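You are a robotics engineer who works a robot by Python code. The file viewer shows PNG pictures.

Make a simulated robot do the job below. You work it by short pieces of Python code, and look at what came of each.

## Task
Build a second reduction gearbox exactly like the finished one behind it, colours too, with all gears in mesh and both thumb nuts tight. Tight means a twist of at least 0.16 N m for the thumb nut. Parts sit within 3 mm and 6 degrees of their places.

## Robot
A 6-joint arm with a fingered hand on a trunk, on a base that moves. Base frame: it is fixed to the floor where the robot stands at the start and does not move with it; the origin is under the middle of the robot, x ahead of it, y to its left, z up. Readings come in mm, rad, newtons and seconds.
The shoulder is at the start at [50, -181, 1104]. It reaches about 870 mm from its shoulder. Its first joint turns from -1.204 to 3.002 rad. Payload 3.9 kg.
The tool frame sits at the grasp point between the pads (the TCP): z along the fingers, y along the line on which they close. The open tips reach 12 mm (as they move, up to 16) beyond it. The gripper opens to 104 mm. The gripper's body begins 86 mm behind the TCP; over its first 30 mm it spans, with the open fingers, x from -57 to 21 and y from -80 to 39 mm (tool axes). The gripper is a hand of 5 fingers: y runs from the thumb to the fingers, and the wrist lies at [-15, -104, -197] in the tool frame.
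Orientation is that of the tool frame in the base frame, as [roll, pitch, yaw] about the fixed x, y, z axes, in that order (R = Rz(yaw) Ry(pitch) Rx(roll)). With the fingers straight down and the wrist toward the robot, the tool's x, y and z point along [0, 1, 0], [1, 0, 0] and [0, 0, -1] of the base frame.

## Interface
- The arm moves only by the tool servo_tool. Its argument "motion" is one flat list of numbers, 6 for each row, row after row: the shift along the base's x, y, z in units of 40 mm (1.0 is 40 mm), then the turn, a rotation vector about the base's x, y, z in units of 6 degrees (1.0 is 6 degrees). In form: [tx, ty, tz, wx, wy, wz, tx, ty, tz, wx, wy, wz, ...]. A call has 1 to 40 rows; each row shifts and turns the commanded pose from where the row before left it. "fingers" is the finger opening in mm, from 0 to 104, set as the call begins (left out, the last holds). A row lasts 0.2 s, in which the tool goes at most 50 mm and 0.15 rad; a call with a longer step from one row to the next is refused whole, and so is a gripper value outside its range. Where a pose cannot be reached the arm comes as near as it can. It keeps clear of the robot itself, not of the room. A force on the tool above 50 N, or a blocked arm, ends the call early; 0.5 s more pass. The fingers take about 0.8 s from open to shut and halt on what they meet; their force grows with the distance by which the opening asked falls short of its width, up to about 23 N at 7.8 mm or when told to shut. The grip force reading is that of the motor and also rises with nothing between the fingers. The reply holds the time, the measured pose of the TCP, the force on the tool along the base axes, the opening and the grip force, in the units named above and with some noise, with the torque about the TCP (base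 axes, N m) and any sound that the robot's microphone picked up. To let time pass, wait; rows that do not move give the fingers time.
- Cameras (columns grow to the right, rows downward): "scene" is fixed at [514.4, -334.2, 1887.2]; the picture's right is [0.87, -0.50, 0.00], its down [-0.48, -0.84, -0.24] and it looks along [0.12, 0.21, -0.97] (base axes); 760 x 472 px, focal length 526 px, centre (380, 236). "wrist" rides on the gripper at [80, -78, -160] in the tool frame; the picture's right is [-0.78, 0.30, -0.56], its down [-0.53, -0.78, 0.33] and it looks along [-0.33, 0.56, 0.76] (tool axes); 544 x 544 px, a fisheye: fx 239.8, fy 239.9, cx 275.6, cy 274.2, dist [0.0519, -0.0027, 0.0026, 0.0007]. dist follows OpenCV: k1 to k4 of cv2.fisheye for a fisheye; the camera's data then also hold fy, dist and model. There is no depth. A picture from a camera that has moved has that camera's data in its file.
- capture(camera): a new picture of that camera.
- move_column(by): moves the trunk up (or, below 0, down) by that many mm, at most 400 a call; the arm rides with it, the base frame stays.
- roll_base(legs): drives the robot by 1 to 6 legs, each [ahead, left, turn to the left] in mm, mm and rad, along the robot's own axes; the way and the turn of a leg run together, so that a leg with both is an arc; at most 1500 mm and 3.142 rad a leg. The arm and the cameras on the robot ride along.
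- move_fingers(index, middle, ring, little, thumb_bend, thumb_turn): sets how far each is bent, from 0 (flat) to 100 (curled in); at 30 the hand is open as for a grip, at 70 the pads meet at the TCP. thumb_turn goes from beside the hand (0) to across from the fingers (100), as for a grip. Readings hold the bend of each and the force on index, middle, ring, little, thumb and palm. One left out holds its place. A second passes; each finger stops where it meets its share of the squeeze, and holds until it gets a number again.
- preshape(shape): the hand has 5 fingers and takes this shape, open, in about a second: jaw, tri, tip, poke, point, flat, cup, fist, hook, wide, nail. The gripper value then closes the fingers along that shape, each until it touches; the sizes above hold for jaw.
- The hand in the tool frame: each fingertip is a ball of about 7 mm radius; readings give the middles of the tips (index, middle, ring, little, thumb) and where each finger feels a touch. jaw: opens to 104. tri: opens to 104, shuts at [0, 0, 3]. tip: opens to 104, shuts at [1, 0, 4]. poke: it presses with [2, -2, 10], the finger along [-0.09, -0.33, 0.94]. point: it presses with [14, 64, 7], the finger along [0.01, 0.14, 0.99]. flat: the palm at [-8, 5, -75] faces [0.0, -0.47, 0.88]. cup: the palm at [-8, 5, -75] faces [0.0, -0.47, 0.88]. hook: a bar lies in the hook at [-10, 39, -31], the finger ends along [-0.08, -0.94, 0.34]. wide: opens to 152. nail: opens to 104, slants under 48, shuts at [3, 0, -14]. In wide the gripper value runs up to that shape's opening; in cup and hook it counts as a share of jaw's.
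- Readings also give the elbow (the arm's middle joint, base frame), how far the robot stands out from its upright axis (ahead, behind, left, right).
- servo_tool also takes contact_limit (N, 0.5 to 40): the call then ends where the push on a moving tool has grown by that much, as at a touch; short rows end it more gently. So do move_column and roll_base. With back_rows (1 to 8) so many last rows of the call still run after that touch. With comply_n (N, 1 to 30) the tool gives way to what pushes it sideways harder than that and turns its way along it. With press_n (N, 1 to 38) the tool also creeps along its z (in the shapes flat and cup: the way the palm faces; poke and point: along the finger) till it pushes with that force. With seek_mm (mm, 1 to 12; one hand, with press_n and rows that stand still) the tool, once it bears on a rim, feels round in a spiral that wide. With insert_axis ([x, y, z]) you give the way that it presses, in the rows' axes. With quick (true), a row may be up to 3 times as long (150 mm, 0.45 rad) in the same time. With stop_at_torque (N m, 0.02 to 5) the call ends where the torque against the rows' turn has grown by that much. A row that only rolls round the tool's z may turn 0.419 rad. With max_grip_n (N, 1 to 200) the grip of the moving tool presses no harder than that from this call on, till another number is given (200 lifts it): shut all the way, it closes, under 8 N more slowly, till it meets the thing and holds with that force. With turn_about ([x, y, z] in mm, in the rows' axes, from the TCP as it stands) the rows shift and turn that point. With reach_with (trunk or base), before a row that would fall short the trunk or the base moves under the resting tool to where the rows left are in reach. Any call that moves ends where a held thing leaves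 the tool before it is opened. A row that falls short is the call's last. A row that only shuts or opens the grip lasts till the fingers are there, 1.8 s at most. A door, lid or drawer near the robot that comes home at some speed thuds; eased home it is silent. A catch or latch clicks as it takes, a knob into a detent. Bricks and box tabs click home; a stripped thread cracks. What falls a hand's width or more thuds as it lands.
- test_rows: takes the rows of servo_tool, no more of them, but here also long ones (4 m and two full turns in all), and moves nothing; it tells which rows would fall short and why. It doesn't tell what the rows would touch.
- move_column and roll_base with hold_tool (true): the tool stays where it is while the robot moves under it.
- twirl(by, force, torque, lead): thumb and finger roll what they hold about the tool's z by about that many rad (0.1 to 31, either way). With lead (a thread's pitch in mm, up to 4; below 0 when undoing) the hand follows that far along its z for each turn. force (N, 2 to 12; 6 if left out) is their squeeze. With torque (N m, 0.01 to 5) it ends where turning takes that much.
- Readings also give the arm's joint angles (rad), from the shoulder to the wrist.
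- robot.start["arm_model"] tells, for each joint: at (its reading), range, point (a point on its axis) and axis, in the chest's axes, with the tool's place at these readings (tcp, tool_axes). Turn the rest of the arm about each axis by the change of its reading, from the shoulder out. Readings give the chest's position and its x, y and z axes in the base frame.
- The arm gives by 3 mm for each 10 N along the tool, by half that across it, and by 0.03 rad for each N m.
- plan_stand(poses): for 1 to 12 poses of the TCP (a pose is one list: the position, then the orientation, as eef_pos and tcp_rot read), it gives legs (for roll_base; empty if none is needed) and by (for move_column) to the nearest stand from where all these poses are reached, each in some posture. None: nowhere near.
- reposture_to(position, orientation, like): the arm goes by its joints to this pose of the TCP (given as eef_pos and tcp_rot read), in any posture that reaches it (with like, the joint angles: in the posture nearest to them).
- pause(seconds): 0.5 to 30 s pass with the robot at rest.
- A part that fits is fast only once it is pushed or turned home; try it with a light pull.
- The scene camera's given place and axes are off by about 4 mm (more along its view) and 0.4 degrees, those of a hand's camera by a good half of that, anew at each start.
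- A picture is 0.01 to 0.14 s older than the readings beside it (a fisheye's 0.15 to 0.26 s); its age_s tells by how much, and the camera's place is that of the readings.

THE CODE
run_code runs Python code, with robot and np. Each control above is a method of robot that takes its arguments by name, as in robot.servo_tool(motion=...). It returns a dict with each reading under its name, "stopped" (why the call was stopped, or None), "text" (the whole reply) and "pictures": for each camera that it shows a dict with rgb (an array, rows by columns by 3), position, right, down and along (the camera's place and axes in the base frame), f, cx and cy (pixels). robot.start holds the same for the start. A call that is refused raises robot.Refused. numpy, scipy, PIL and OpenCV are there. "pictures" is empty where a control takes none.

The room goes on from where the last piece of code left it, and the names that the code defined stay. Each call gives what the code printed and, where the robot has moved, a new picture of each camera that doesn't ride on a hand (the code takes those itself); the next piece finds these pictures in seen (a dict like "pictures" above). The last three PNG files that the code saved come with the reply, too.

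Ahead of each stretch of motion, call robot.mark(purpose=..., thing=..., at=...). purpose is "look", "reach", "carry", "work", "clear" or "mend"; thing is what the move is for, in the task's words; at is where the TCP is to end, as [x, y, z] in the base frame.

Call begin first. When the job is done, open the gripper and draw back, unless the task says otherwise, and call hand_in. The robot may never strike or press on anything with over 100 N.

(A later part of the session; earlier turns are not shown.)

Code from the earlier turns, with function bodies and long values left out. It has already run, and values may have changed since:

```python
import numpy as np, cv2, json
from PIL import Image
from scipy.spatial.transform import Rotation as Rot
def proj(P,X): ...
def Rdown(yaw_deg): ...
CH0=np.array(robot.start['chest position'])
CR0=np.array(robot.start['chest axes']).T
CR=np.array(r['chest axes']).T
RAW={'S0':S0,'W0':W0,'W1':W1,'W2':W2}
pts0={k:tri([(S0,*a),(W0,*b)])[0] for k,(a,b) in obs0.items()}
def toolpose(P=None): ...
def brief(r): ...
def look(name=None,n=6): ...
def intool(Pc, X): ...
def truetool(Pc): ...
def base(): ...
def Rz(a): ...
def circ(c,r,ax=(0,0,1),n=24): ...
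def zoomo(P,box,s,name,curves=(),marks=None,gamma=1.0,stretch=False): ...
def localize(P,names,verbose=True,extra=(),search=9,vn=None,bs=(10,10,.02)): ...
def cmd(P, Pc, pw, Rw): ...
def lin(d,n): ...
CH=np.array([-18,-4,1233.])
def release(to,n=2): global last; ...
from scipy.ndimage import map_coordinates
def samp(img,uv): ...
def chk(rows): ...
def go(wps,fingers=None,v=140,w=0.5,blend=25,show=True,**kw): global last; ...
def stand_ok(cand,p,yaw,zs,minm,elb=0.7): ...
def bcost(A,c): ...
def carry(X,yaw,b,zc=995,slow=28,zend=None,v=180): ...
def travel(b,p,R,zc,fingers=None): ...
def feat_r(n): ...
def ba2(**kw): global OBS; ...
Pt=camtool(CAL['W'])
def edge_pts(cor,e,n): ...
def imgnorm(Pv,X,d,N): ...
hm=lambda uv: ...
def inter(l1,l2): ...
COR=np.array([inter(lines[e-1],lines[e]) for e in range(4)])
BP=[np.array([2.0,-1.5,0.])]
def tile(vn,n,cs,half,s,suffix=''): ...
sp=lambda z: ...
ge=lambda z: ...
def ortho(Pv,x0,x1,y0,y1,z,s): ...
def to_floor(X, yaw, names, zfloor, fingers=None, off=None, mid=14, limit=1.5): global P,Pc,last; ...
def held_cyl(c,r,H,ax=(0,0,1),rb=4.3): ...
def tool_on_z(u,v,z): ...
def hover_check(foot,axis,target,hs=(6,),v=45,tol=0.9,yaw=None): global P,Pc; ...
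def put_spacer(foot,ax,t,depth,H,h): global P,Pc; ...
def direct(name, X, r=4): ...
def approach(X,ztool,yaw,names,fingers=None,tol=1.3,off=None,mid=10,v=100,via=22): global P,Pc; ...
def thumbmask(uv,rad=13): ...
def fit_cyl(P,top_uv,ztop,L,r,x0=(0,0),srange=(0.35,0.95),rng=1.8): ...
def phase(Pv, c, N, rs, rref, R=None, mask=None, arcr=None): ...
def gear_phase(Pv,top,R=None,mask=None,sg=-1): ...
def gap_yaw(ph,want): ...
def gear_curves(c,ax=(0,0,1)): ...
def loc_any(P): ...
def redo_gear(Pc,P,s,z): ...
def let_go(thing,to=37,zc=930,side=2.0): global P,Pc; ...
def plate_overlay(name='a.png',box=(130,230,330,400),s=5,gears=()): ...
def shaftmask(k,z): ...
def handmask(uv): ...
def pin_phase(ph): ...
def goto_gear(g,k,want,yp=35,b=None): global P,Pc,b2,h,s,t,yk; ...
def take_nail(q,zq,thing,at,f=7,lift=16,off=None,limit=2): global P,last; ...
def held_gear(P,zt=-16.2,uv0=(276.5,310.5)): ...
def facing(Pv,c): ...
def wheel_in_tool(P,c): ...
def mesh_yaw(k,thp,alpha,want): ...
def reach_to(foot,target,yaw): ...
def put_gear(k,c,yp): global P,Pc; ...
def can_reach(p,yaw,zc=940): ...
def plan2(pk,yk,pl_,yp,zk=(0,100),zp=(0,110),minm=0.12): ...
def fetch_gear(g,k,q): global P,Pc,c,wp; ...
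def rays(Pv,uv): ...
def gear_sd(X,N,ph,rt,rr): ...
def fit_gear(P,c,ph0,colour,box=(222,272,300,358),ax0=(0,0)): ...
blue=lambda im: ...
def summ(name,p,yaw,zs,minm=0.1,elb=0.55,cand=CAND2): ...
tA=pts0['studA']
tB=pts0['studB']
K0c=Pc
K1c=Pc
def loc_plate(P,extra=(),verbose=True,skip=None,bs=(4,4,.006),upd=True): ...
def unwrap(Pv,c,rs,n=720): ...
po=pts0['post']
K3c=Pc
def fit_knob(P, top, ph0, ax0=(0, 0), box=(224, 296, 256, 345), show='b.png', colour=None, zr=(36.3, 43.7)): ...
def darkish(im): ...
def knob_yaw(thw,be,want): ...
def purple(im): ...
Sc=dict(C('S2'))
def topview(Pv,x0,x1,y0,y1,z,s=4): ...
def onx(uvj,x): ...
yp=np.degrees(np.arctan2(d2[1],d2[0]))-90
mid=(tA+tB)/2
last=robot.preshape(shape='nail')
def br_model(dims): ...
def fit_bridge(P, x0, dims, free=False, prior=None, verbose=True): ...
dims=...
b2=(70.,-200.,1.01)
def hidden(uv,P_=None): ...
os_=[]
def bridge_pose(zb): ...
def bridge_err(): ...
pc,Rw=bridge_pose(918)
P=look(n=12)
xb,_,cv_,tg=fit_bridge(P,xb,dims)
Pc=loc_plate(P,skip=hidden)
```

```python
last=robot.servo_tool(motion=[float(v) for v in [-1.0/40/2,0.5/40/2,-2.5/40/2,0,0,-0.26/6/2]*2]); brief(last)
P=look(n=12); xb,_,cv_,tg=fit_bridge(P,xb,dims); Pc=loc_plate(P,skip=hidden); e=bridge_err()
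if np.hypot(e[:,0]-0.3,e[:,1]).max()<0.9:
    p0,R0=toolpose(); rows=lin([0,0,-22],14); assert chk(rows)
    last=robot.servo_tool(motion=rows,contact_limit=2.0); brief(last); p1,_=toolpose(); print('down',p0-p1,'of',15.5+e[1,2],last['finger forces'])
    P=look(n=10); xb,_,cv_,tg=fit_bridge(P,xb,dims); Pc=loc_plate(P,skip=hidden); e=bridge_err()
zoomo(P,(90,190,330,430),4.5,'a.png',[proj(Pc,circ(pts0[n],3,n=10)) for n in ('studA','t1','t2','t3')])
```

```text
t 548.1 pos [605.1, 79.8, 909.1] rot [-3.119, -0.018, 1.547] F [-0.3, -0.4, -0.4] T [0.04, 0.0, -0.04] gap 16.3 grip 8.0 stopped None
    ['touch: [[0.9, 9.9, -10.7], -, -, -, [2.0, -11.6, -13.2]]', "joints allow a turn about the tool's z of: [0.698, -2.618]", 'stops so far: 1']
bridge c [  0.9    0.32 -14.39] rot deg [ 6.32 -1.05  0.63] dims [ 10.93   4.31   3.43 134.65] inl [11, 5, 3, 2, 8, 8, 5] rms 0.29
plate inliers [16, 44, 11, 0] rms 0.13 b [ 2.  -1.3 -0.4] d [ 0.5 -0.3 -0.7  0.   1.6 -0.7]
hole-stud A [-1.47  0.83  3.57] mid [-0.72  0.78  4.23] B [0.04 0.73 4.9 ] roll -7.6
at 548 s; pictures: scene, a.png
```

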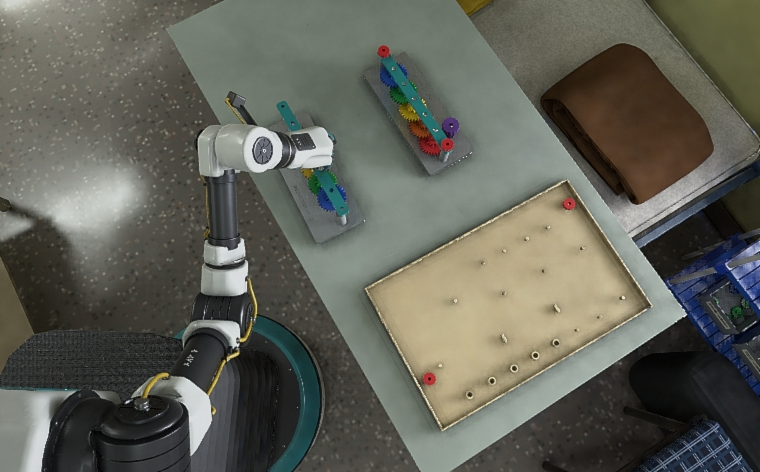

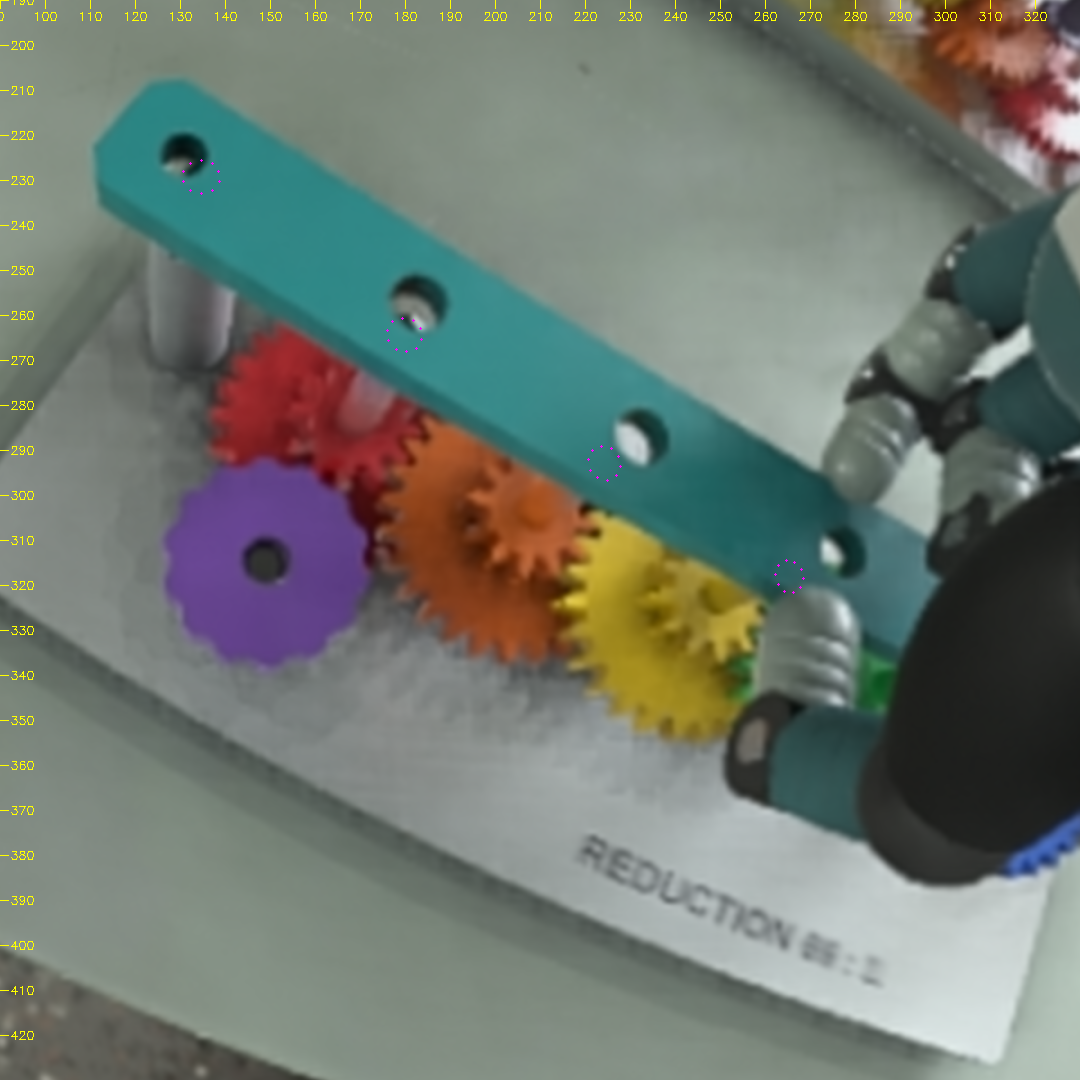

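```python
def refit(P,xb,verbose=True):
    # coarse search over swing and pitch by the colour inside/outside the outline, then the fine fit
    img=P['rgb'].astype(np.float32); teal=np.clip((np.minimum(img[...,1],img[...,2])-img[...,0])/50,0,1)
    X,D,N,kd=br_model(dims); sg=np.where(kd<4,-1,1)[:,None]; best=None
    for dy in (-1,0,1):
      for ry in np.radians(np.arange(-4,4.1,0.5)):
        for rz in np.radians(np.arange(-5,5.1,0.4)):
            x=np.r_[xb[0],xb[1]+dy,xb[2],0,ry,rz]; R=Rot.from_rotvec(x[3:]).as_matrix()
            a=proj(Pt,(X-1.0*sg*N)@R.T+x[:3]); b=proj(Pt,(X+1.0*sg*N)@R.T+x[:3])
            sc=(map_coordinates(teal,a.T[::-1],order=1)-map_coordinates(teal,b.T[::-1],order=1)).sum()
            if best is None or sc>best[0]: best=(sc,x)
    return fit_bridge(P,best[1],dims,verbose=verbose,prior=[3,3,2,.04,.1,.1])
xb=np.array([0.5,0.8,-14.1,0,0,0])
for i in range(3):
    P=look(n=6); xb,_,cv_,tg=refit(P,xb); Pc=loc_plate(P,skip=hidden); e=bridge_err()
print(last['fingertips'])
zoomo(P,(90,190,330,430),4.5,'a.png',[proj(Pc,circ(pts0[n],3,n=10)) for n in ('studA','t1','t2','t3')],marks=tg)
```

```text
bridge c [  0.69   0.55 -14.47] rot deg [-1.13 -0.73 -1.46] dims [ 10.93   4.32   3.43 134.65] inl [14, 14, 15, 15, 24, 22, 6] rms 0.20
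plate inliers [15, 44, 11, 0] rms 0.12 b [ 2.  -1.3 -0.4] d [ 0.5 -0.3 -0.7 -0.   1.6 -0.7]
hole-stud A [-4.52  0.7   4.39] mid [0.55 0.57 4.24] B [5.62 0.45 4.08] roll -0.2
bridge c [  0.67   0.57 -14.44] rot deg [-1.27 -0.7  -1.48] dims [ 10.93   4.32   3.43 134.65] inl [14, 14, 15, 15, 24, 23, 6] rms 0.21
plate inliers [16, 44, 11, 0] rms 0.13 b [ 2.  -1.3 -0.4] d [ 0.5 -0.3 -0.7 -0.   1.6 -0.7]
hole-stud A [-4.52  0.69  4.44] mid [0.59 0.57 4.21] B [5.71 0.45 3.99] roll -0.0
bridge c [  0.69   0.57 -14.44] rot deg [-1.22 -0.75 -1.45] dims [ 10.93   4.32   3.43 134.65] inl [14, 14, 16, 15, 24, 23, 6] rms 0.22
plate inliers [16, 44, 11, 0] rms 0.13 b [ 2.  -1.3 -0.4] d [ 0.5 -0.3 -0.7 -0.1  1.5 -0.7]
hole-stud A [-4.47  0.71  4.34] mid [0.59 0.58 4.21] B [5.65 0.46 4.08] roll -0.1
[[2.5, 14.9, -13.4], [-9.0, -2.1, -57.6], [-25.1, -4.1, -65.8], [-36.0, -5.5, -71.2], [2.4, -17.0, -14.9]]
at 548 s; pictures: a.png
```

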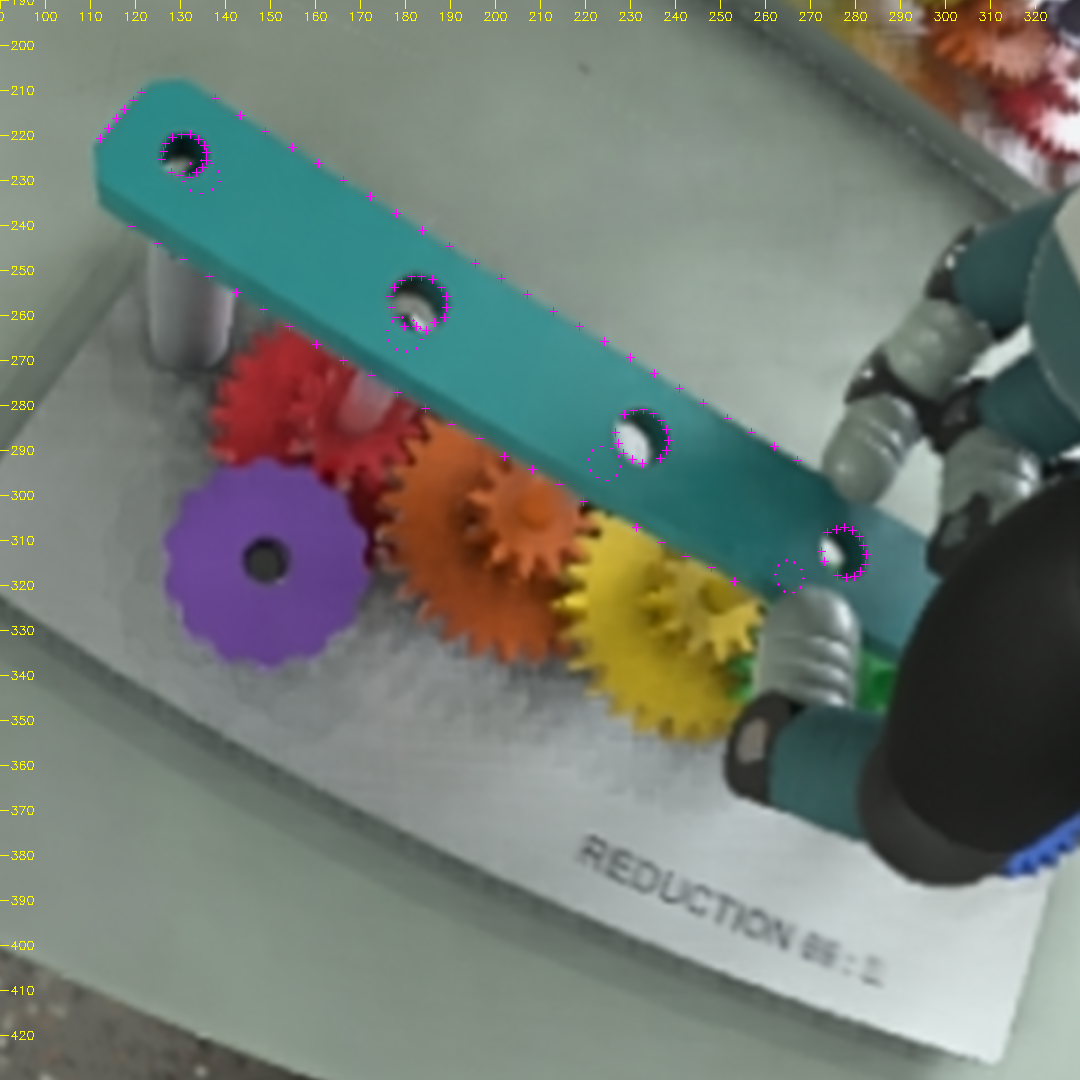

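```python
def nudge(d,rz=0,rx=0,n=3,**kw):
    global last
    ax_=Rz(np.radians(yp))@[1,0,0]; w=np.array([0,0,rz])+rx*ax_
    rows=[float(v) for v in list(np.array(d)/40/n)+list(w/6/n)]*n; assert chk(rows)
    last=robot.servo_tool(motion=rows,**kw); brief(last)
def bcheck(show=True,quick=False):
    global P,Pc,xb,e
    P=look(n=8); xb,_,cv_,tg=refit(P,xb); Pc=loc_plate(P,skip=hidden); e=bridge_err()
    if show:
        o1=zoomo(P,(105,195,205,295),7,None,[proj(Pc,circ(pts0[n],3,n=10)) for n in ('studA','t1')]); o2=zoomo(P,(205,250,305,350),7,None,[proj(Pc,circ(pts0[n],3,n=10)) for n in ('t2','t3')])
        Image.fromarray(np.hstack([o1,o2])).save('a.png')
    return e
nudge([-0.2,-0.5,1.2],rz=-2.45,rx=-1.3)
e=bcheck()
```

```text
t 549.1 pos [604.7, 77.9, 909.3] rot [-3.128, 0.004, 1.5] F [-0.8, -0.4, -0.9] T [0.01, 0.04, 0.0] gap 16.3 grip 7.8 stopped None
    ['touch: [[1.6, 10.1, -10.2], -, -, -, [2.2, -11.1, -13.0]]', "joints allow a turn about the tool's z of: [0.698, -2.618]", 'stops so far: 1']
bridge c [  0.6    0.7  -14.27] rot deg [-1.41 -0.58 -1.61] dims [ 10.93   4.32   3.43 134.65] inl [15, 14, 15, 16, 24, 23, 6] rms 0.22
plate inliers [16, 44, 11, 0] rms 0.13 b [ 0.3 -0.7  2.5] d [ 0.2 -0.1 -0.4  0.   0.5 -0.6]
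hole-stud A [-0.39 -0.01  2.56] mid [-0.27 -0.03  4.28] B [-0.15 -0.05  6.01] roll 0.5
at 549 s; pictures: scene, a.png
```

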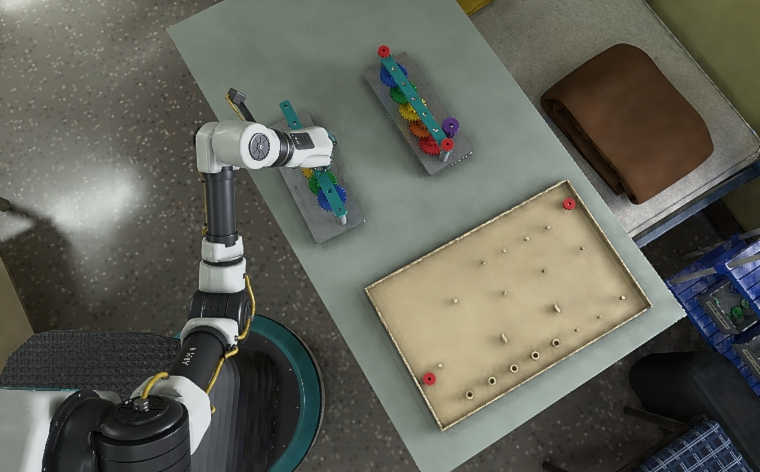

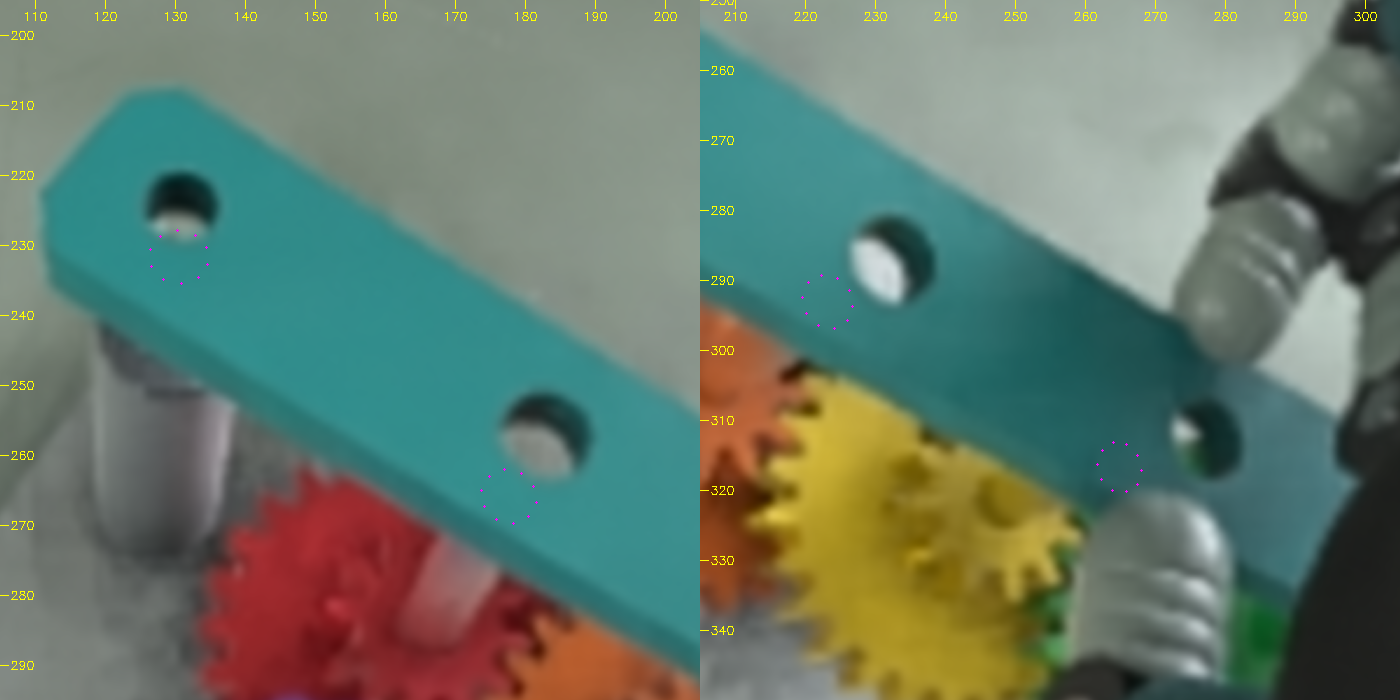

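```python
nudge([0.2,0,-9],n=4,contact_limit=2.0)
e=bcheck()
```

```text
t 550.3 pos [607.3, 78.7, 901.6] rot [-3.126, 0.002, 1.5] F [-0.2, 0.1, 0.9] T [0.0, -0.01, 0.0] gap 16.5 grip 8.2 stopped None
    ['touch: [[0.8, 9.7, -9.9], -, -, -, [2.2, -12.2, -13.0]]', "joints allow a turn about the tool's z of: [0.698, -2.618]", 'stops so far: 1']
bridge c [  0.5    0.7  -14.32] rot deg [-0.32 -0.61 -1.96] dims [ 10.93   4.32   3.43 134.65] inl [15, 13, 14, 14, 24, 23, 6] rms 0.18
plate inliers [15, 44, 11, 0] rms 0.13 b [ 1.8 -0.5  0.1] d [ 0.2 -0.2 -0.3 -0.1  0.7 -0.3]
hole-stud A [ 0.58 -0.49 -5.71] mid [ 1.11 -0.52 -3.98] B [ 1.63 -0.56 -2.25] roll -0.6
at 550 s; pictures: scene, a.png
```

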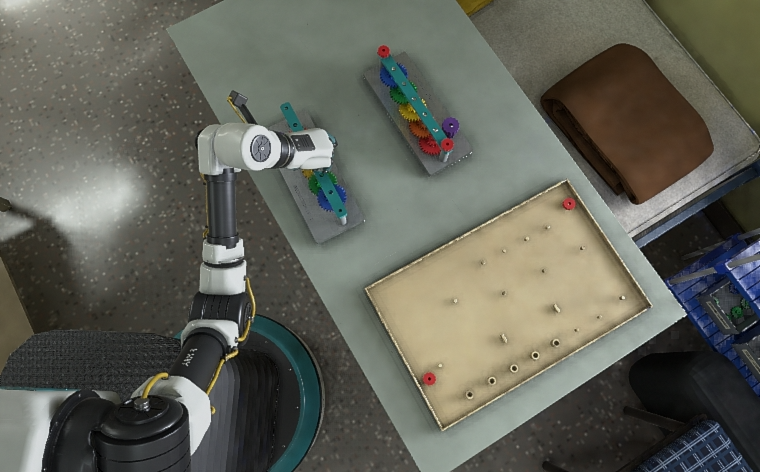

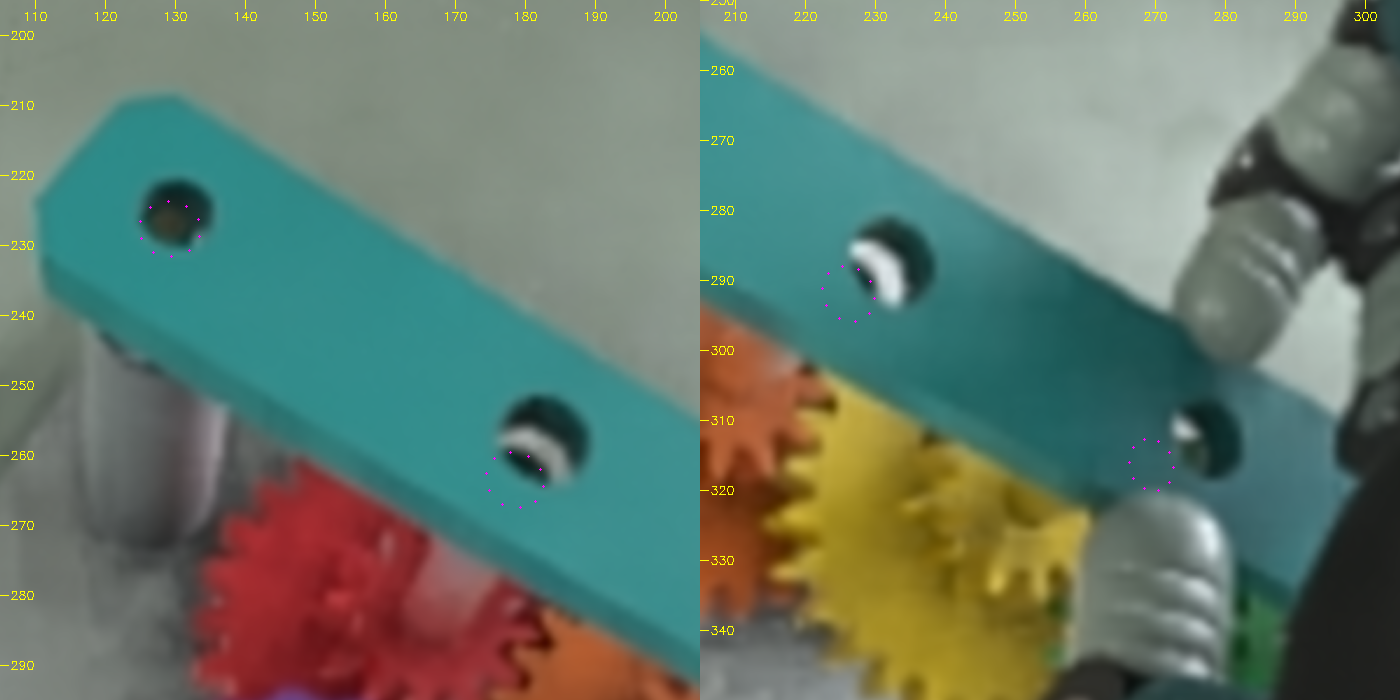

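```python
ax_=Rz(np.radians(yp))@[1,0,0]
rows=[float(v) for v in [-0.8/40/2,0.3/40/2,-3/40/2]+list(0.6*ax_/6/2)]*2+lin([0,0,-12],8); assert chk(rows)
p0,_=toolpose(); last=robot.servo_tool(motion=rows,contact_limit=3.0); brief(last); print('down',p0-toolpose()[0],last['finger forces'])
e=bcheck()
```

```text
t 552.9 pos [604.8, 77.9, 889.9] rot [-3.121, -0.009, 1.501] F [0.4, -0.3, 0.3] T [0.01, -0.01, 0.03] gap 16.8 grip 7.9 stopped stopped in row 10: the force on the tool changed by as much as was asked; the commanded pose now lies on the row's line, as far along as the tool got
    ['touch: [[1.4, 10.3, -9.6], -, -, -, [2.2, -11.4, -13.8]]', "joints allow a turn about the tool's z of: [0.698, -2.618]", 'stops so far: 1', "stopped in row 10: the force on the tool changed by as much as was asked; the commanded pose now lies on the row's line, as far along as the tool got"]
down [ 0.89  0.   11.95] [7.8, 0.1, 0.0, 0.1, 7.6, 0.0]
bridge c [  0.78   0.45 -15.53] rot deg [ 1.41 -0.8  -1.42] dims [ 10.94   4.31   3.43 134.65] inl [9, 10, 8, 6, 24, 21, 6] rms 0.25
plate inliers [14, 44, 10, 0] rms 0.12 b [ 1.3 -0.6 -0.5] d [ 0.2 -0.1 -0.3 -0.1  0.7 -0.2]
hole-stud A [ -0.15  -0.39 -15.49] mid [ -0.68  -0.39 -14.74] B [ -1.21  -0.39 -13.99] roll -2.6
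at 553 s; pictures: scene, a.png
```

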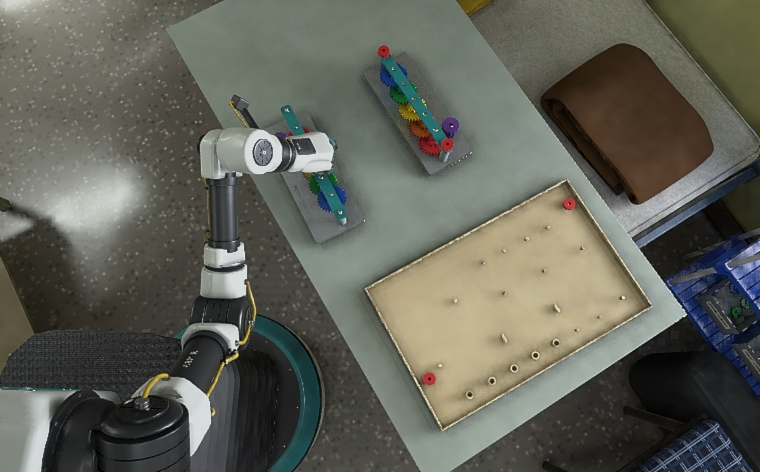

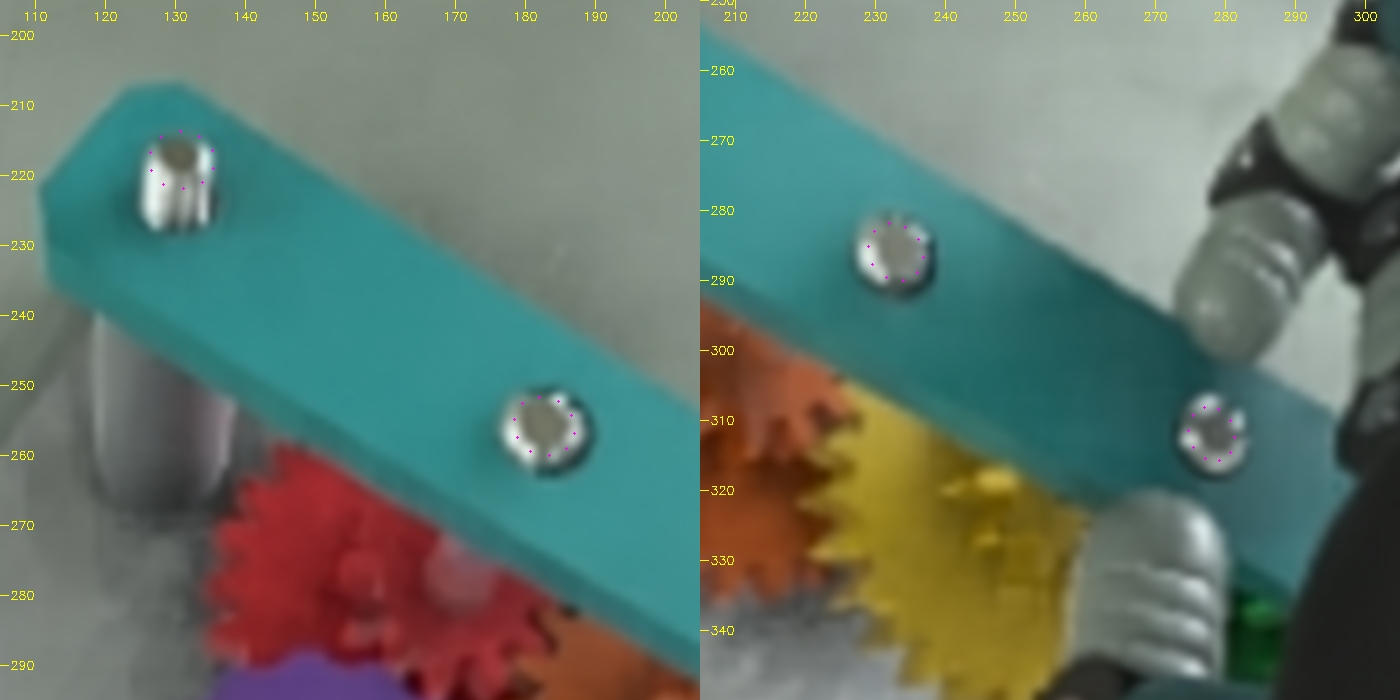

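```python
p0,R0=toolpose(); robot.mark(purpose='clear',thing='bridge',at=[float(p0[0]),float(p0[1]),940.]); release(33)
p0,R0=toolpose(); go([(p0+[0,0,22],R0),(np.r_[p0[:2],942],Rdown(10))],v=110,blend=6)
P=look(n=10); xb=np.array([0,0,0,0,0,0.]); Pc=loc_plate(P,skip=lambda uv:(lambda col:(col.max(1)-col.min(1))/(col.max(1)+1)>0.22)(samp(P['rgb'].astype(float),uv))); RAW['B5']=P; B5c=Pc
zoomo(P,(90,190,350,430),4,'a.png',[proj(Pc,circ(pts0[n],3,n=10)) for n in ('studA','t1','t2','t3','t4','t5','studB')])
print(CH0,CR0,CH,CR)
n1=pts0['nut1']; n2=pts0['nut2']
ims=[topview(Sc,565,665,-490,-360,835.5,4)]
for Pv in (K0c,K1c,K3c): ims.append(topview(Pv,970,1070,-300,-170,835.5,4))
Image.fromarray(np.hstack(ims)).save('b.png')
for yw in (-60,-90,60):
    R=Rdown(yw); r=robot.plan_stand(poses=[[float(n2[0]),float(n2[1]),834.]+Rot.from_matrix(R).as_euler('xyz').tolist()]); print(yw,r['text'])
```

```text
t 554.4 pos [604.7, 77.9, 889.7] rot [-3.118, -0.008, 1.5] F [-0.2, 0.2, -0.1] T [0.04, 0.0, 0.02] gap 33.2 grip 0.1 stopped None
    ['mean force: [-0.01, 0.11, 0.29]', "joints allow a turn about the tool's z of: [0.698, -2.618]", 'stops so far: 1']
t 556.0 pos [604.3, 78.7, 942.1] rot [-3.141, -0.003, 1.743] F [-0.7, -1.1, 0.3] T [0.0, -0.02, -0.01] gap 33.2 grip 0.1 stopped None
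    ["joints allow a turn about the tool's z of: [0.698, -2.269]", 'stops so far: 1']
plate inliers [15, 39, 13, 0] rms 0.15 b [ 2.  -1.  -5.3] d [-0.3  0.2  0.4 -0.2 -0.5  0.8]
[  11.6   -4.7 1110.5] [[ 0.99  0.    0.15]
 [ 0.    1.   -0.  ]
 [-0.15  0.    0.99]] [ -18.   -4. 1233.] [[ 1.    0.    0.04]
 [ 0.    1.   -0.  ]
 [-0.04  0.    1.  ]]
-60 legs: [[0.0, -150.0, 0.0]]
by: -300.0
-90 legs: None
by: None
60 legs: [[0.0, -150.0, 0.0]]
by: -200.0
at 556 s; pictures: scene, a.png, b.png
```

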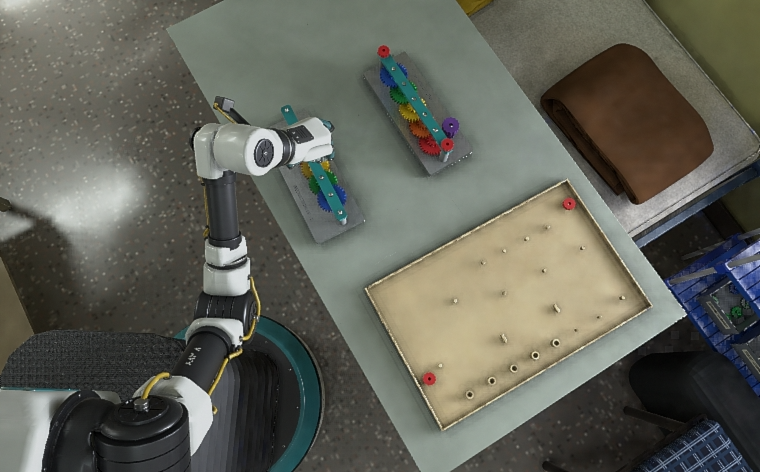

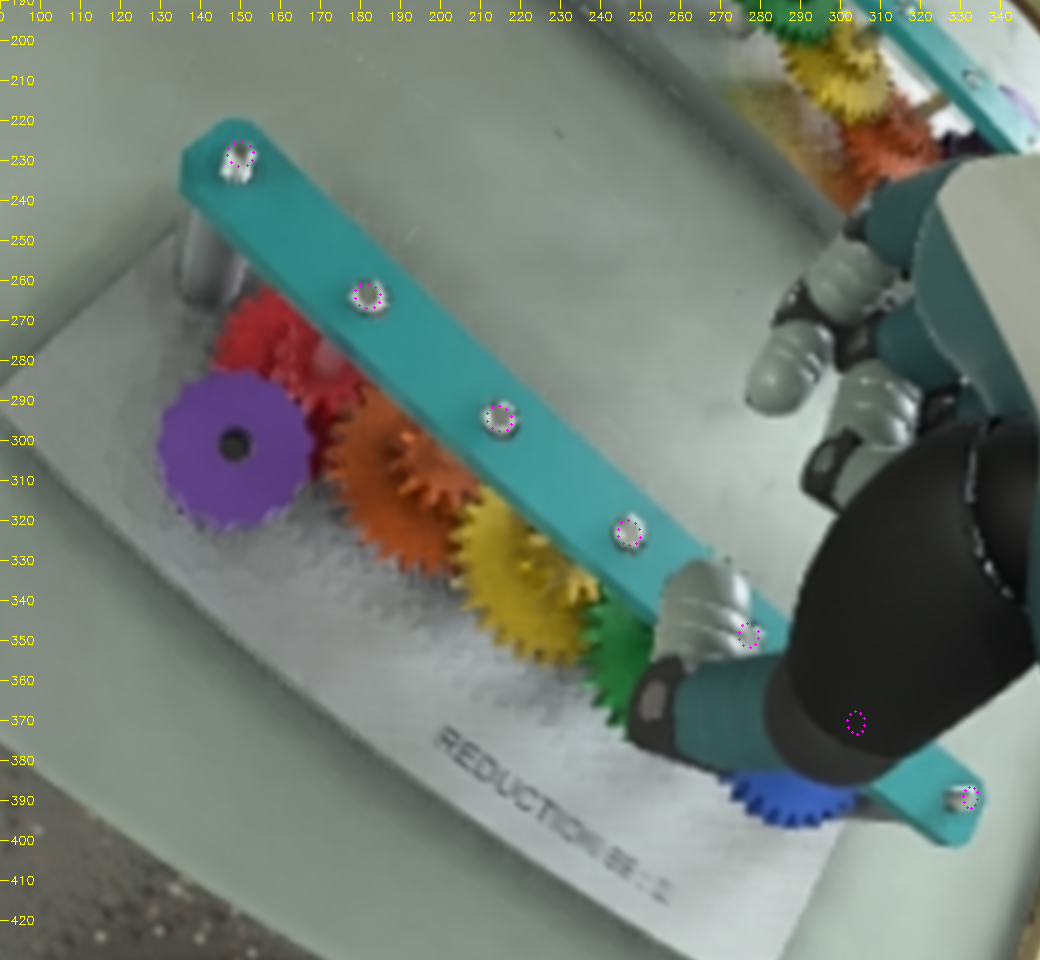

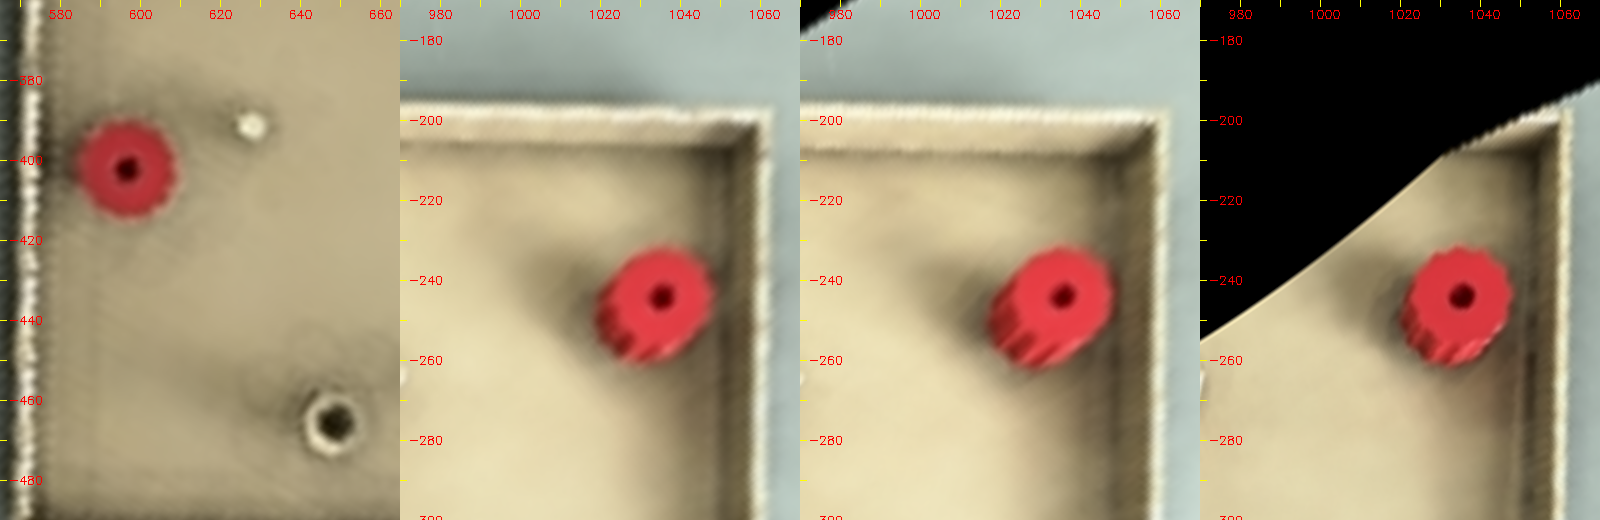

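```python
c0=base(); print(c0)
cand=np.array([(x,y,th) for x in np.arange(0,171,17.) for y in np.arange(-410,91,20.) for th in np.arange(0.3,1.45,0.05)])
def show(ok,Qs,n=6,c=None):
    c=base() if c is None else np.array(c)
    for i in np.where(ok)[0][np.argsort(bcost(cand[ok],c))][:n]: print('  ',cand[i].round(2),*[Q[i].round(2) for Q in Qs])
R1={}
for yw in (62,88):
    ok,mm,Q,el=stand_ok(cand,[n1[0],n1[1],833],yw,(100,0),0.1,0.6); R1[yw]=(ok,Q,el); print('nut1',yw,ok.sum(),can_reach([n1[0],n1[1],832],yw,945)); show(ok,[Q,el],3)
R2={}
for nm,t_ in (('A',tA),('B',tB)):
    for yw in (60,20,-10):
        ok,mm,Q,el=stand_ok(cand,[t_[0],t_[1],915],yw,(40,0),0.12,0.6); R2[nm,yw]=(ok,Q,el)
    ok=R2[nm,60][0]&R2[nm,-10][0]; print(nm,ok.sum(),'with pick',(ok&R1[62][0]).sum(),(ok&R1[88][0]).sum()); show(ok,[R2[nm,60][1],R2[nm,-10][1]],4)
    for yw in (62,88):
        print(' both',yw); show(R2[nm,60][0]&R2[nm,20][0]&R1[yw][0],[R1[yw][1],R2[nm,60][1],R2[nm,20][1]],3)
```

```text
[  68.5  -197.9     1.01]
nut1 62 480 False
   [  51.   -190.      0.35] [ 0.07  0.87  1.77  1.25 -1.2  -0.62] [ 254.32 -578.77 1020.75]
   [  51.   -210.      0.35] [ 0.11  0.8   1.79  1.17 -1.24 -0.59] [ 256.09 -581.46 1004.67]
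   [   0.   -210.      0.45] [ 0.13  0.9   1.64  1.27 -1.17 -0.63] [ 253.75 -577.26 1030.69]
nut1 88 616 False
   [  68.  -210.     0.4] [ 0.13  0.9   1.7   1.46 -1.4  -1.03] [ 302.13 -588.71 1029.16]
   [  34.   -210.      0.45] [ 0.19  0.91  1.57  1.48 -1.41 -1.09] [ 298.53 -573.58 1035.55]
   [  17.  -230.     0.5] [ 0.19  0.92  1.55  1.48 -1.39 -1.07] [ 300.58 -582.17 1039.  ]
A 515 with pick 0 0
   [  51. -190.    1.] [ 0.71  0.09  1.41  0.12 -1.43 -0.06] [ 0.87 -0.12  0.99 -0.69 -1.58  1.16]
   [  68.   -190.      1.05] [ 0.64  0.13  1.52  0.13 -1.47 -0.01] [ 0.81 -0.1   1.11 -0.69 -1.64  1.15]
   [  68.   -210.      1.05] [ 0.69  0.1   1.43  0.1  -1.44 -0.01] [ 0.87 -0.11  0.99 -0.69 -1.6   1.2 ]
   [  51.   -190.      1.05] [ 0.67  0.16  1.46  0.16 -1.45 -0.02] [ 0.84 -0.07  1.06 -0.66 -1.61  1.15]
 both 62
 both 88
B 471 with pick 4 4
   [   0. -250.    1.] [ 0.26  0.71  1.88  0.68 -1.38  0.16] [ 0.48  0.22  1.66 -0.38 -1.79  0.96]
   [  17. -270.    1.] [ 0.3   0.6   1.89  0.58 -1.45  0.14] [ 0.5   0.14  1.64 -0.46 -1.79  0.95]
   [  51.   -210.      0.85] [ 0.28  0.45  2.02  0.53 -1.56  0.03] [ 0.43 -0.04  1.79 -0.59 -1.77  0.79]
   [  34.  -230.     0.9] [ 0.3   0.51  1.96  0.56 -1.52  0.07] [ 0.46  0.04  1.73 -0.53 -1.77  0.85]
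 both 62
   [ 17.  -30.    0.3] [ 0.36  0.94  1.2   1.45 -1.36 -1.12] [ 0.58  0.1   1.7   0.53 -1.72 -0.56] [ 0.5  -0.12  1.77 -0.09 -1.59 -0.06]
   [  0.  -30.    0.3] [ 0.48  0.88  1.08  1.37 -1.41 -1.17] [ 0.63  0.1   1.62  0.53 -1.69 -0.58] [ 0.54 -0.1   1.7  -0.07 -1.56 -0.05]
   [ 17.  -10.    0.3] [ 0.4   0.95  1.11  1.46 -1.38 -1.19] [ 0.57  0.16  1.72  0.59 -1.72 -0.55] [ 0.49 -0.06  1.8  -0.03 -1.6  -0.05]
 both 88
   [   0.   -110.      0.45] [ 0.36  0.96  1.16  1.53 -1.54 -1.4 ] [ 0.6   0.1   1.66  0.45 -1.65 -0.46] [ 0.54 -0.11  1.69 -0.17 -1.55  0.07]
   [ 17.  -70.    0.4] [ 0.41  0.95  1.1   1.51 -1.6  -1.49] [ 0.55  0.13  1.75  0.51 -1.7  -0.47] [ 0.49 -0.1   1.79 -0.13 -1.59  0.02]
   [  0.  -70.    0.4] [ 0.55  0.89  0.96  1.4  -1.65 -1.55] [ 0.59  0.14  1.67  0.52 -1.67 -0.49] [ 0.52 -0.07  1.73 -0.1  -1.57  0.03]
at 556 s; pictures: scene
```

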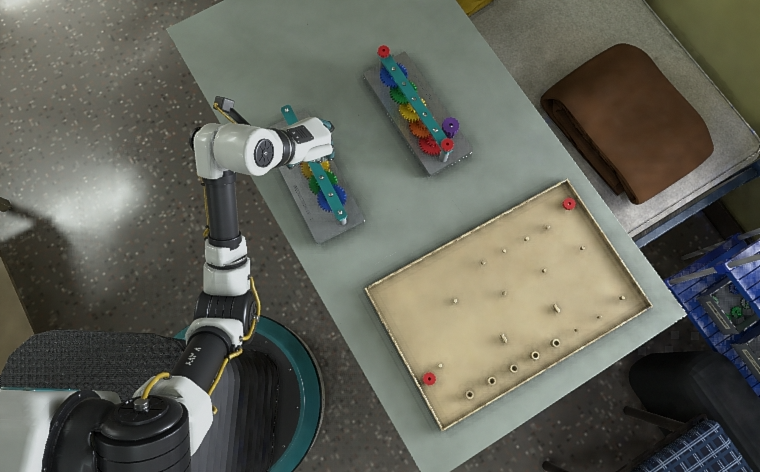

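```python
cand=np.array([(x,y,th) for x in np.arange(0,51,10.) for y in np.arange(-150,31,10.) for th in np.arange(0.25,0.62,0.03)])
for ywk in (75,88,100):
    ok1,m1,Q1,e1=stand_ok(cand,[n1[0],n1[1],833],ywk,(100,0),0.1,0.6)
    ok2,m2,Q2,e2=stand_ok(cand,[tB[0],tB[1],914],0,(0,),0.12,0.6); ok3,m3,Q3,e3=stand_ok(cand,[tB[0],tB[1],914],75,(40,0),0.12,0.6)
    print(ywk,(ok1&ok2&ok3).sum()); show(ok1&ok2&ok3,[Q1,Q2,Q3,e2],4)
```

```text
75 34
   [  0.   -30.     0.37] [ 0.52  0.93  0.93  1.43 -1.54 -1.43] [ 0.51 -0.11  1.71 -0.33 -1.56  0.29] [ 0.64  0.25  1.59  0.77 -1.74 -0.73] [235.6 -95.4 952.5]
   [  0.   -20.     0.37] [ 0.56  0.93  0.87  1.42 -1.55 -1.47] [ 0.5  -0.08  1.73 -0.3  -1.57  0.29] [ 0.63  0.28  1.6   0.8  -1.74 -0.73] [236.81 -94.81 950.09]
   [ 10.   -10.     0.37] [ 0.5   0.97  0.91  1.48 -1.54 -1.47] [ 0.47 -0.06  1.78 -0.28 -1.59  0.28] [ 0.59  0.32  1.66  0.84 -1.74 -0.7 ] [240.09 -92.66 944.29]
   [  0.   -10.     0.37] [ 0.6   0.93  0.8   1.39 -1.57 -1.52] [ 0.49 -0.05  1.74 -0.27 -1.58  0.29] [ 0.62  0.31  1.61  0.83 -1.73 -0.72] [237.97 -94.61 947.87]
88 35
   [  0.   -60.     0.43] [ 0.5   0.95  0.94  1.46 -1.63 -1.57] [ 0.51 -0.11  1.7  -0.36 -1.57  0.34] [ 0.61  0.27  1.62  0.76 -1.72 -0.67] [ 238.73 -111.52  952.18]
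   [  0.   -50.     0.43] [ 0.53  0.95  0.88  1.44 -1.65 -1.61] [ 0.5  -0.08  1.72 -0.33 -1.58  0.34] [ 0.6   0.3   1.63  0.79 -1.72 -0.67] [ 240.01 -110.7   949.56]
   [  0.   -40.     0.43] [ 0.57  0.95  0.81  1.42 -1.67 -1.66] [ 0.49 -0.05  1.74 -0.3  -1.59  0.34] [ 0.59  0.33  1.64  0.82 -1.71 -0.67] [ 241.27 -110.3   947.14]
   [  0.  -50.    0.4] [ 0.61  0.9   0.84  1.36 -1.68 -1.63] [ 0.51 -0.12  1.7  -0.36 -1.56  0.31] [ 0.63  0.25  1.6   0.75 -1.73 -0.7 ] [ 236.45 -103.93  953.59]
100 25
   [   0.   -100.      0.49] [ 0.45  0.96  1.01  1.5  -1.7  -1.65] [ 0.52 -0.13  1.67 -0.41 -1.56  0.39] [ 0.61  0.25  1.63  0.71 -1.7  -0.63] [ 241.31 -129.34  955.41]
   [  0.   -90.     0.49] [ 0.47  0.97  0.96  1.49 -1.71 -1.68] [ 0.51 -0.1   1.69 -0.39 -1.57  0.39] [ 0.59  0.28  1.65  0.74 -1.7  -0.62] [ 242.57 -127.86  952.46]
   [  0.   -80.     0.46] [ 0.57  0.91  0.88  1.39 -1.76 -1.73] [ 0.51 -0.12  1.69 -0.39 -1.56  0.36] [ 0.61  0.26  1.63  0.73 -1.71 -0.65] [ 239.92 -120.29  953.66]
   [ 10.   -70.     0.46] [ 0.49  0.95  0.93  1.46 -1.74 -1.72] [ 0.48 -0.11  1.75 -0.38 -1.59  0.35] [ 0.57  0.29  1.69  0.77 -1.72 -0.62] [ 242.81 -116.78  947.65]
at 556 s; pictures: none, as the robot has not moved
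```

```python
s=pts0['nut1']; yk=86; b1=(5.,-45.,0.43)
robot.mark(purpose='reach',thing='thumb nut',at=[float(s[0]),float(s[1]),835.])
last=robot.preshape(shape='tip'); brief(last)
travel(b1,np.r_[s[:2],942],Rdown(yk),942,fingers=35)
P=look(); Pc=localize(P,['nut1','nut2'],bs=(6,6,.004)); print(intool(Pc,s))
zoomo(P,(130,200,340,440),4,'a.png',[proj(Pc,circ(s,12)),proj(Pc,circ(np.array([647.5,-465.5,838]),7))],marks=proj(Pt,np.array(last['fingertips'])[[0,4]]))
```

```text
t 557.0 pos [604.2, 78.6, 941.9] rot [-3.141, -0.003, 1.743] F [0.1, -0.3, 0.1] T [0.0, 0.02, -0.01] gap 95.4 grip 0.0 stopped None
    ['stops so far: 1']
t 562.3 pos [760.8, -170.0, 940.8] rot [3.136, 0.0, -2.632] F [-0.3, -0.1, 0.1] T [0.0, 0.05, 0.0] gap 36.9 grip 0.0 stopped None
    ["joints allow a turn about the tool's z of: [0.349, -0.175]", 'stops so far: 1']
t 564.8 pos [599.0, -404.7, 942.0] rot [3.138, -0.002, 3.066] F [1.4, 0.3, -0.3] T [0.02, 0.03, 0.0] gap 36.9 grip 0.0 stopped None
    ['stops so far: 1']
   base [7.7, -50.6, 0.429] want (5.0, -45.0, 0.43)
loc ['nut1'] rms 0.00 b [ 3.  -0.9 -0.4] d [ 0. -0.  0.  0.  0. -0.] []
[[  4.83   3.53 106.17]]
at 565 s; pictures: scene, a.png
```

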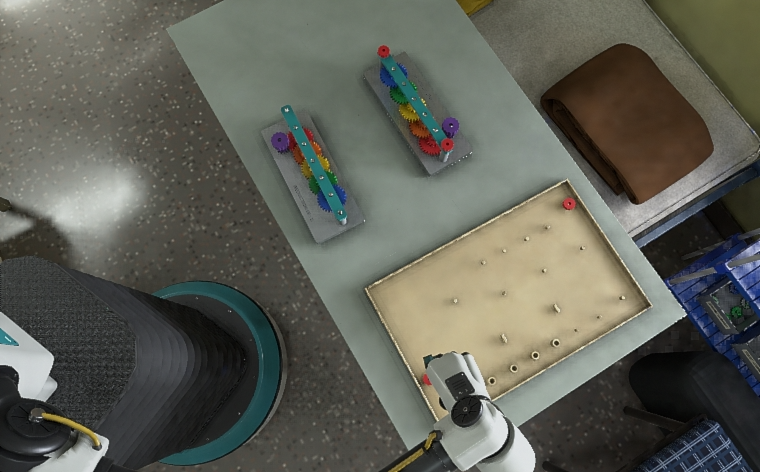

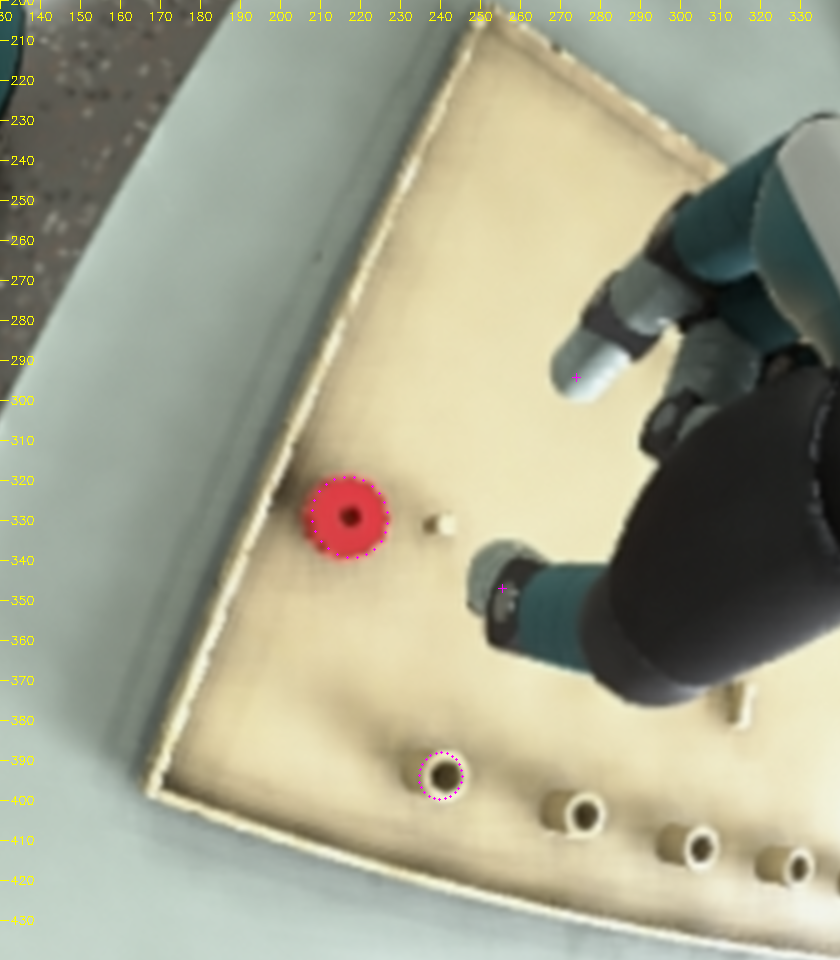

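```python
q=to_floor(s,yk,['nut1'],823.7,mid=16); print(direct('nut1',s,2.6)); RAW['N1']=P; N1c=Pc
zoomo(P,(225,270,315,365),9,'a.png',[proj(Pc,circ(s,12)),proj(Pc,circ(s-[0,0,12],12))],marks=proj(Pt,np.array(last['fingertips'])[[0,4]]))
```

```text
loc ['nut1'] rms 0.00 b [ 2.8  1.1 -1.2] d [ 0. -0.  0.  0.  0.  0.] []
mid, in tool [ 2.12 -0.01 13.5 ]
t 568.2 pos [594.4, -404.2, 837.8] rot [-3.138, 0.002, 3.075] F [-0.7, -0.5, 2.3] T [0.06, 0.01, -0.01] gap 37.0 grip 0.1 stopped stopped in row 7: the force on the tool changed by as much as was asked; the commanded pose now lies on the row's line, as far along as the tool got
    ['touch: [[2.7, 25.7, 11.9], -, -, -, -]', "joints allow a turn about the tool's z of: [0.873, -0.349]", 'stops so far: 1', "stopped in row 7: the force on the tool changed by as much as was asked; the commanded pose now lies on the row's line, as far along as the tool got"]
loc ['nut1'] rms 0.00 b [ 2.7 -1.  -1. ] d [-0.  0. -0. -0. -0.  0.] []
in tool [-0.3   3.54  0.15] tcp z 836.313339793588 [1.7, 0.0, 0.0, 0.1, 0.0, 0.0] [0.3, 23.8, 3.3] [0.1, -26.2, 2.9]
bore px off [-0.  0.]
[-0.18  3.56  0.15]
at 568 s; pictures: scene, a.png
```

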